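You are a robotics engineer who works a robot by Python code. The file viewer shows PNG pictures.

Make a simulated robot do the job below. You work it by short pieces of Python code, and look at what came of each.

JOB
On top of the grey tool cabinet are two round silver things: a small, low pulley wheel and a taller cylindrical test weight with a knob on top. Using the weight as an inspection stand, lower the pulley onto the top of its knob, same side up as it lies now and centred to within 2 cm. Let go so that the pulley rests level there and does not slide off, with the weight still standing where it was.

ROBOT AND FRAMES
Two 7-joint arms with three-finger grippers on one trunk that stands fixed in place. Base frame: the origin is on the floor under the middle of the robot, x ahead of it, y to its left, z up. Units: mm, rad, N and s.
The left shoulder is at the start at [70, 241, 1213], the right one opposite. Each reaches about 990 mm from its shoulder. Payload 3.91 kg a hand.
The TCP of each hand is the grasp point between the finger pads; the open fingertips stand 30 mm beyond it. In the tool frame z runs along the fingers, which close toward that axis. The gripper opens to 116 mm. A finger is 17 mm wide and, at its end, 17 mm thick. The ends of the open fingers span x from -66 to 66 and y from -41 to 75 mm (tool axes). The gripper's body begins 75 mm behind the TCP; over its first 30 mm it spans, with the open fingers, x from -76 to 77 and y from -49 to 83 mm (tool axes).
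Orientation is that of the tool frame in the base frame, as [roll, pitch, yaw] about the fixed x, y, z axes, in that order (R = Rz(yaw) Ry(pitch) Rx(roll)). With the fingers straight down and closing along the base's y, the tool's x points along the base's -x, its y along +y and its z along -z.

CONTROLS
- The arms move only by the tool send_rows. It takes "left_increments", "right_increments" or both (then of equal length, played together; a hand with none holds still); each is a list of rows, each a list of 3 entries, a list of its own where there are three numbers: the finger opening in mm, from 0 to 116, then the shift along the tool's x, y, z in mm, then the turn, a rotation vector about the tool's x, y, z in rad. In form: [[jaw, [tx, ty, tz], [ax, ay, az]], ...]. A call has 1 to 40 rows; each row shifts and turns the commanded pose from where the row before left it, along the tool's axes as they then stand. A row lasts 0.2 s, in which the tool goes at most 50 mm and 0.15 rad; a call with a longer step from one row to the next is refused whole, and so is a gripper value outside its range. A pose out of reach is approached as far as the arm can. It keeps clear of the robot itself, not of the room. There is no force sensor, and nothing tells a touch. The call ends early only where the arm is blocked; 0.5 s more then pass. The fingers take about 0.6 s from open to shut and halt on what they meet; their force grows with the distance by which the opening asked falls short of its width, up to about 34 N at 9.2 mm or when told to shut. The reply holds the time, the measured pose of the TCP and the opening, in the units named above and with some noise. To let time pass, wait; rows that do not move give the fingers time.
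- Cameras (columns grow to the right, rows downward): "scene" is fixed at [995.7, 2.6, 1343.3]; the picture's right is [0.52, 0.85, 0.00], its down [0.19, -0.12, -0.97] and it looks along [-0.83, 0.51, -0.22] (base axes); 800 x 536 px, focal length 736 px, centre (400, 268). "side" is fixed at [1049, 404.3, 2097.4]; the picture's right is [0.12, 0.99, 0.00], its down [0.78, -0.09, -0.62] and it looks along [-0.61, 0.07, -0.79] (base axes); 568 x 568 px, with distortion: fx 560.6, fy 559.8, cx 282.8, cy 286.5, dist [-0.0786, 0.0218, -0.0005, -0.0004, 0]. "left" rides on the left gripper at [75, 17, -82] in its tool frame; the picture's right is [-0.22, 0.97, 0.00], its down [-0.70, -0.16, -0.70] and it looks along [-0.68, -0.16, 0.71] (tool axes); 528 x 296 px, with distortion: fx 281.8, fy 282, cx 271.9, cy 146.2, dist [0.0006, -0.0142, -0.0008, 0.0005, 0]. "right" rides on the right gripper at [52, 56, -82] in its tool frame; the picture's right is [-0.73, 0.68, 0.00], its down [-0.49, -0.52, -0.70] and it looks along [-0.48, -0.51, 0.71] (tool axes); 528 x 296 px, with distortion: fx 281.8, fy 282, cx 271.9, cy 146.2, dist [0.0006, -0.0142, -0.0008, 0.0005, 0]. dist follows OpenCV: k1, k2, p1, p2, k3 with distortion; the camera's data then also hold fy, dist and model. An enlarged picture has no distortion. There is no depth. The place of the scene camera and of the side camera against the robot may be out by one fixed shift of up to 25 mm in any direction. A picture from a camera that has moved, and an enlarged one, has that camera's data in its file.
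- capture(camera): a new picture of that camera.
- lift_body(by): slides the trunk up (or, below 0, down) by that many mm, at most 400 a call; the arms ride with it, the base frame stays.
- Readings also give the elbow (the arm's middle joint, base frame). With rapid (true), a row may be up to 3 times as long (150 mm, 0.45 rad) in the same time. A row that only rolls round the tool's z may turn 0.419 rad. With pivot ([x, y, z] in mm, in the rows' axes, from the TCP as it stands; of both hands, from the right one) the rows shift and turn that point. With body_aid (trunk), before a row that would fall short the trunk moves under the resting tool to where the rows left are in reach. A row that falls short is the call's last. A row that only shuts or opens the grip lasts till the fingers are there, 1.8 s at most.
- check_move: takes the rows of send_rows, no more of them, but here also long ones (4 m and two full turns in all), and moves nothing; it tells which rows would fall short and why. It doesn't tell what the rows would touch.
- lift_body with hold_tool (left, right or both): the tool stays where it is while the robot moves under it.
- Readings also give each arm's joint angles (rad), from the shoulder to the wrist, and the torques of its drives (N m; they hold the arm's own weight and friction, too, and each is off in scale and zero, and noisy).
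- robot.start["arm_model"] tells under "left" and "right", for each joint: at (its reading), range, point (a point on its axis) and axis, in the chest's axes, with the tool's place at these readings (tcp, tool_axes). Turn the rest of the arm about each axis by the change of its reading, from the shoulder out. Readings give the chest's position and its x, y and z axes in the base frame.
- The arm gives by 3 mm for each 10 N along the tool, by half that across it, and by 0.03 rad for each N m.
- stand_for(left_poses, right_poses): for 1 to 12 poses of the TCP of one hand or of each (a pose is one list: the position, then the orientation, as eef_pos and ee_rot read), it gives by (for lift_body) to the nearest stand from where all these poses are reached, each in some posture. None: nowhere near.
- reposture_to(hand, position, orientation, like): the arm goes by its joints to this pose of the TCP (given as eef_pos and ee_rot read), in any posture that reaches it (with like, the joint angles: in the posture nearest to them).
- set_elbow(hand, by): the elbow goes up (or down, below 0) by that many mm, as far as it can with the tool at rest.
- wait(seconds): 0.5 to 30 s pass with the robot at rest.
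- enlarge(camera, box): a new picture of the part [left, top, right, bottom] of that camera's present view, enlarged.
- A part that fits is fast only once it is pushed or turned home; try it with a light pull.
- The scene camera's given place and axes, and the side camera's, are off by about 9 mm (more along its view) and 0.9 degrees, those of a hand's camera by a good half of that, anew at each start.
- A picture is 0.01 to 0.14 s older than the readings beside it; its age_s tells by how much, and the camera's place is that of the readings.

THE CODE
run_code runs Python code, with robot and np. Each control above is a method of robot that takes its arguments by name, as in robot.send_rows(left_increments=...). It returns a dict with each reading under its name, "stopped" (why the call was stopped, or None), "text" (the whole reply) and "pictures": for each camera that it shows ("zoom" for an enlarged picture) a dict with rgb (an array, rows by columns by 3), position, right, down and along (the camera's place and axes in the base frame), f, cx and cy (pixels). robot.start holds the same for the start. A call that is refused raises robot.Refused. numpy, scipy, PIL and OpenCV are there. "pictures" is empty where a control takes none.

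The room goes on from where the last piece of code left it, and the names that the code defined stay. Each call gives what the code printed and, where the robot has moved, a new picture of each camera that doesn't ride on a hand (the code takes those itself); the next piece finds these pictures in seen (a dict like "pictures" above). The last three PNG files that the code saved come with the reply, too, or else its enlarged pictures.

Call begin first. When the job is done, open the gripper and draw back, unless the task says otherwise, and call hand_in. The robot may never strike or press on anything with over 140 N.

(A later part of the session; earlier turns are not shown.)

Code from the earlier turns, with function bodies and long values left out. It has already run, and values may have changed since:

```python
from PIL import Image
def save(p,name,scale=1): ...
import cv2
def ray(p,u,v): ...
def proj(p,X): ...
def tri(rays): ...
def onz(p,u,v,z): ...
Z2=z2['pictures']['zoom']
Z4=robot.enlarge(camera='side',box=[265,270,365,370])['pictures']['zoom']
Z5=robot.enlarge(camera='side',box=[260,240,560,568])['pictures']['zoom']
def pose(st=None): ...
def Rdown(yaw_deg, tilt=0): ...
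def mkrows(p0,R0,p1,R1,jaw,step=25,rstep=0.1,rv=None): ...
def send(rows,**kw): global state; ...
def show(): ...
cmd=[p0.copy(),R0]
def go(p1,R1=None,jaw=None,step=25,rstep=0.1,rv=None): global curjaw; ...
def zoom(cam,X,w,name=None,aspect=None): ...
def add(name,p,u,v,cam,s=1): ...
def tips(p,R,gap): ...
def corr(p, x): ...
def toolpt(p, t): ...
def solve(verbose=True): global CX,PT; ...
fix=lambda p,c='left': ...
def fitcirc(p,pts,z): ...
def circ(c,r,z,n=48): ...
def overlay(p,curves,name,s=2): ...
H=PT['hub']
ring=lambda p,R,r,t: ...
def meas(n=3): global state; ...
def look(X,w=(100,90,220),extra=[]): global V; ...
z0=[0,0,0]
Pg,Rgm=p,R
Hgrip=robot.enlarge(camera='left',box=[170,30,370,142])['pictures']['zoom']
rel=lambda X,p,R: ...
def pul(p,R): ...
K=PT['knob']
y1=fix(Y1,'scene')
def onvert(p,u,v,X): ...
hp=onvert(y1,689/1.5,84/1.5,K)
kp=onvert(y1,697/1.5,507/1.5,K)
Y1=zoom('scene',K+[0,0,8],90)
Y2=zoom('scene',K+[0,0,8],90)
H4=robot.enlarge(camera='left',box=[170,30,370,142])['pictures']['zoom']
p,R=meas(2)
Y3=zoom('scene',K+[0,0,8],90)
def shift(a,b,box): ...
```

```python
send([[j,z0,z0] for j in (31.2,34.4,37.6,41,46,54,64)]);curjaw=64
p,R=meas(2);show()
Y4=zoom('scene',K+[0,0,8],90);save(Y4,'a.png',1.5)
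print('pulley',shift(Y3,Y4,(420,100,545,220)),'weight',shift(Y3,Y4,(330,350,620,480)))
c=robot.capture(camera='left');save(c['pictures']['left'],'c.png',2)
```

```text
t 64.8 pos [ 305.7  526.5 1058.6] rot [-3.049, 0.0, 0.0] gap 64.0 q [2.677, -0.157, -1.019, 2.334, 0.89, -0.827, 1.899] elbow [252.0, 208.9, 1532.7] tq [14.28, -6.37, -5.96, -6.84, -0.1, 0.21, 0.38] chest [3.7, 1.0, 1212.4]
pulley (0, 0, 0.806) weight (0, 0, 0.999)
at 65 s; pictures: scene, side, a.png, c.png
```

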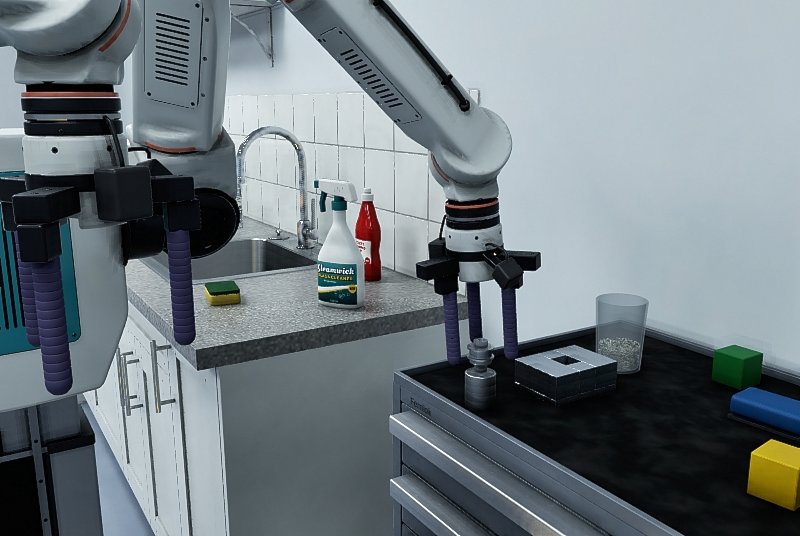

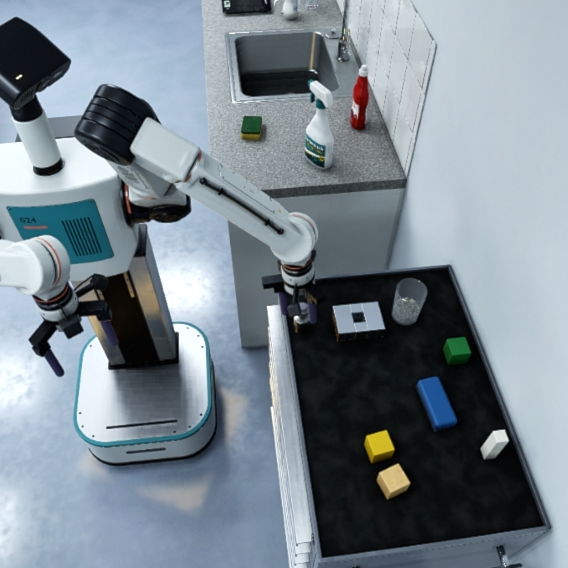

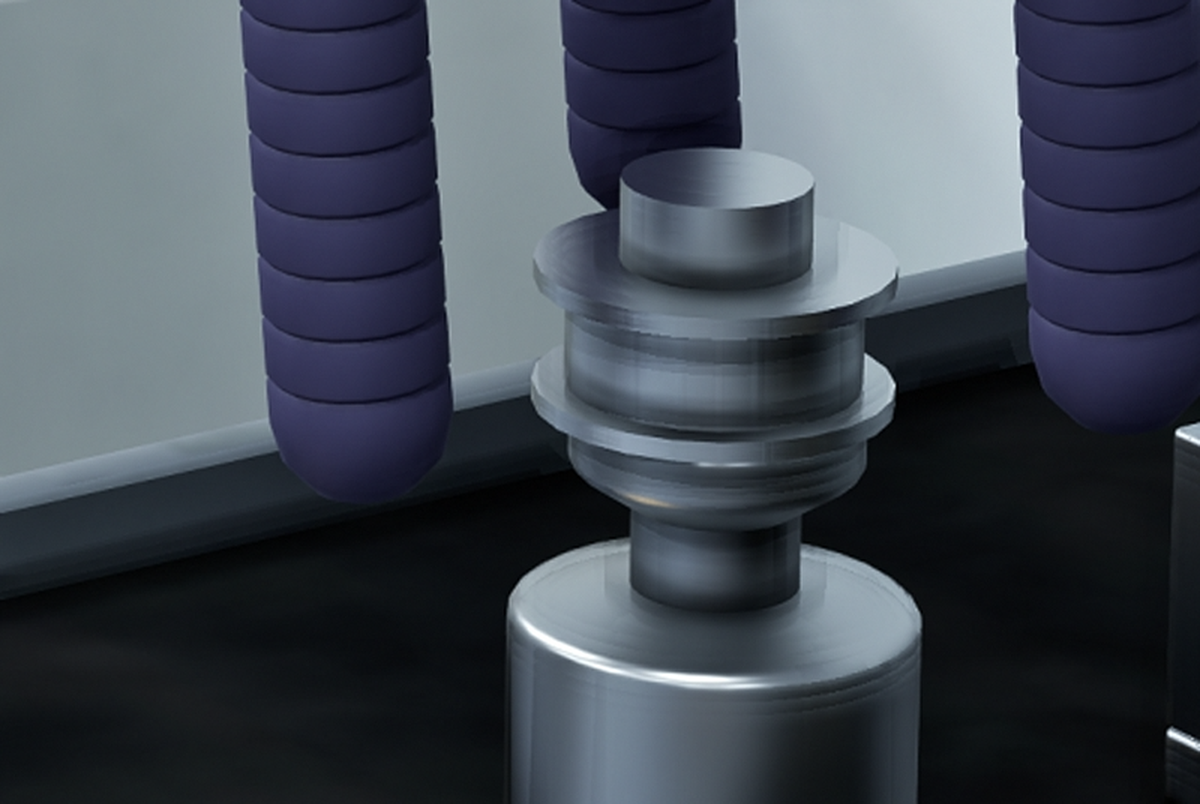

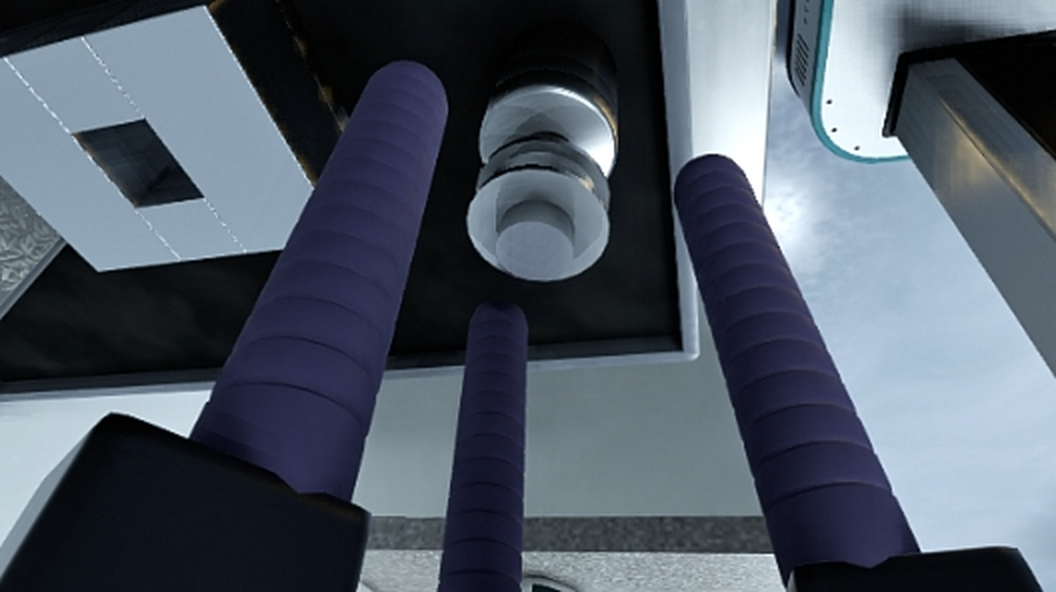

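```python
go(cmd[0]+np.array([0,0,70]),step=10)
go([400,640,1210],jaw=116,step=20)
state=robot.wait(seconds=5)
Y5=zoom('scene',K+[0,0,8],90)
print('pulley',shift(Y4,Y5,(370,150,590,290)),'weight',shift(Y4,Y5,(330,350,620,480)))
Y6=robot.enlarge(camera='scene',box=[430,330,550,410])['pictures']['zoom'];save(Y6,'a.png')
Y7=robot.enlarge(camera='side',box=[265,270,365,370])['pictures']['zoom'];save(Y7,'b.png')
Y8=robot.enlarge(camera='side',box=[260,240,560,568])['pictures']['zoom']
Image.fromarray(np.hstack([Z5['rgb'],Y8['rgb']])).save('c.png')
```

```text
t 67.3 pos [ 306.5  528.  1127.5] rot [-3.049, 0.0, 0.0] gap 64.0 q [2.735, -0.265, -1.107, 2.272, 0.85, -1.056, 2.03] elbow [229.7, 172.2, 1541.2] tq [13.17, -6.04, -5.96, -8.55, -0.02, 0.14, 0.41] chest [3.6, 1.1, 1212.4]
t 69.7 pos [ 400.6  639.3 1212.9] rot [-3.047, 0.001, -0.001] gap 116.0 q [2.641, -0.024, -1.138, 1.719, 0.845, -1.377, 2.297] elbow [259.5, 261.6, 1531.1] tq [17.39, -10.75, -6.9, -9.4, -0.16, 0.28, 0.34] chest [3.9, 1.2, 1212.4]
pulley (0, 0, 0.815) weight (0, 0, 0.999)
at 75 s; pictures: scene, side, a.png, b.png, c.png
```

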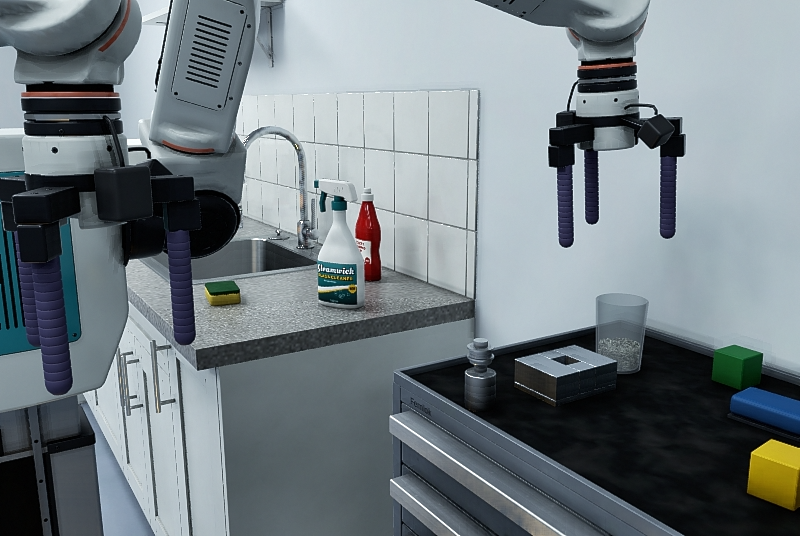

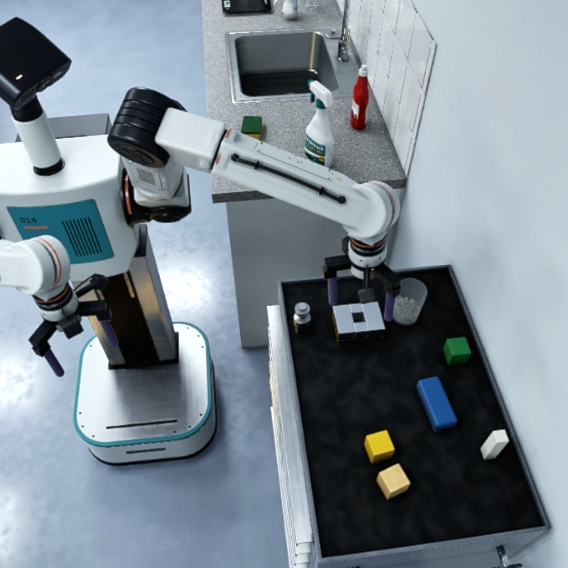

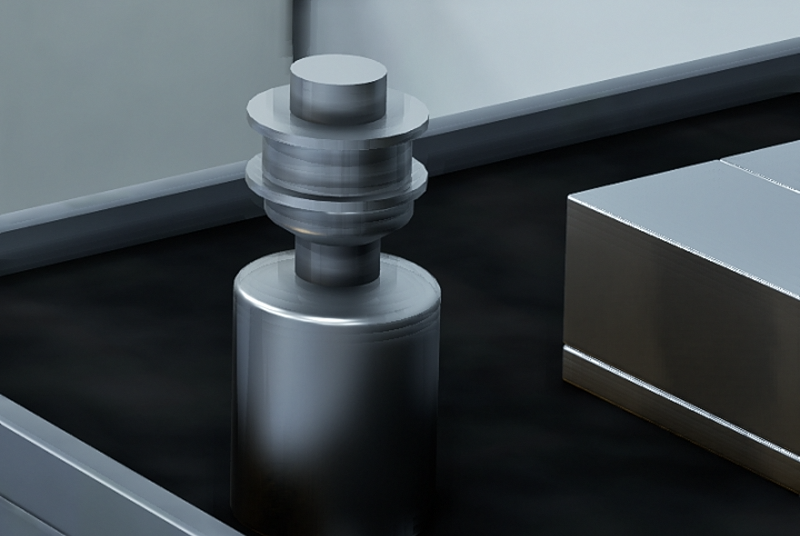

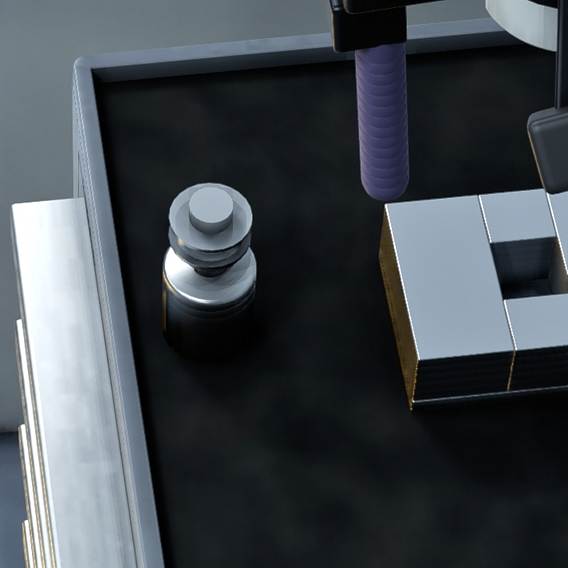

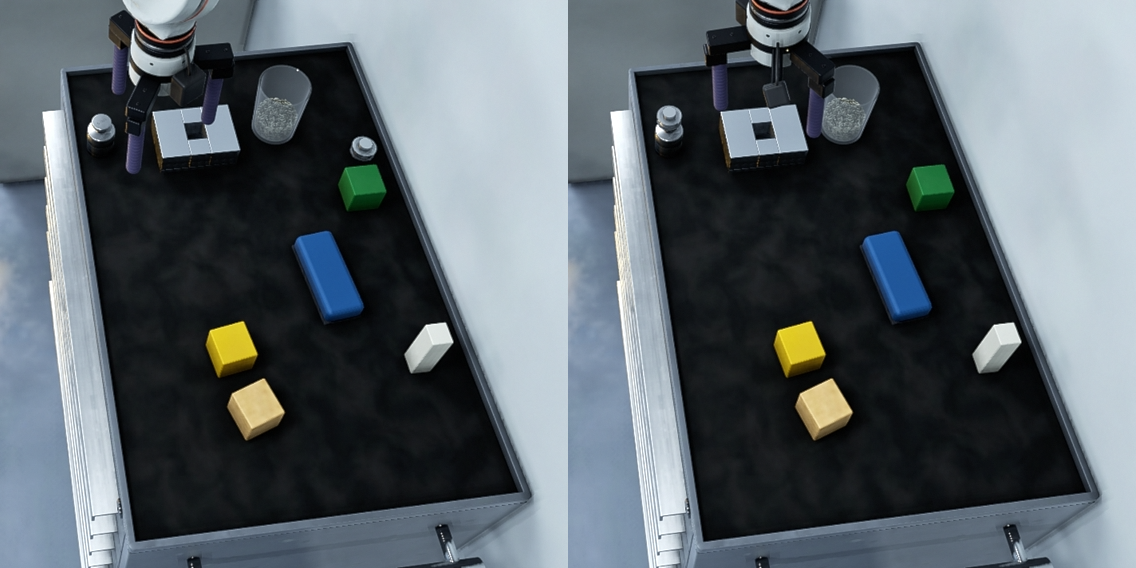

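```python
h,e=tri([ray(fix(Y6,'scene'),338.5,70),ray(fix(Y7,'side'),210.5,205.5)])
k,e2=tri([ray(fix(Z2,'scene'),339,117),ray(fix(Z4,'side'),211,237)])
print(h,k,'offset',h-k,e,e2)
```

```text
[ 307.2   528.71 1046.9 ] [ 306.98  529.48 1024.23] offset [ 0.21 -0.78 22.67] [0.1, 0.1] [0.1, 0.1]
at 75 s; pictures: none, as the robot has not moved
```

Request:
hand_in()

```text
Handed in.
```

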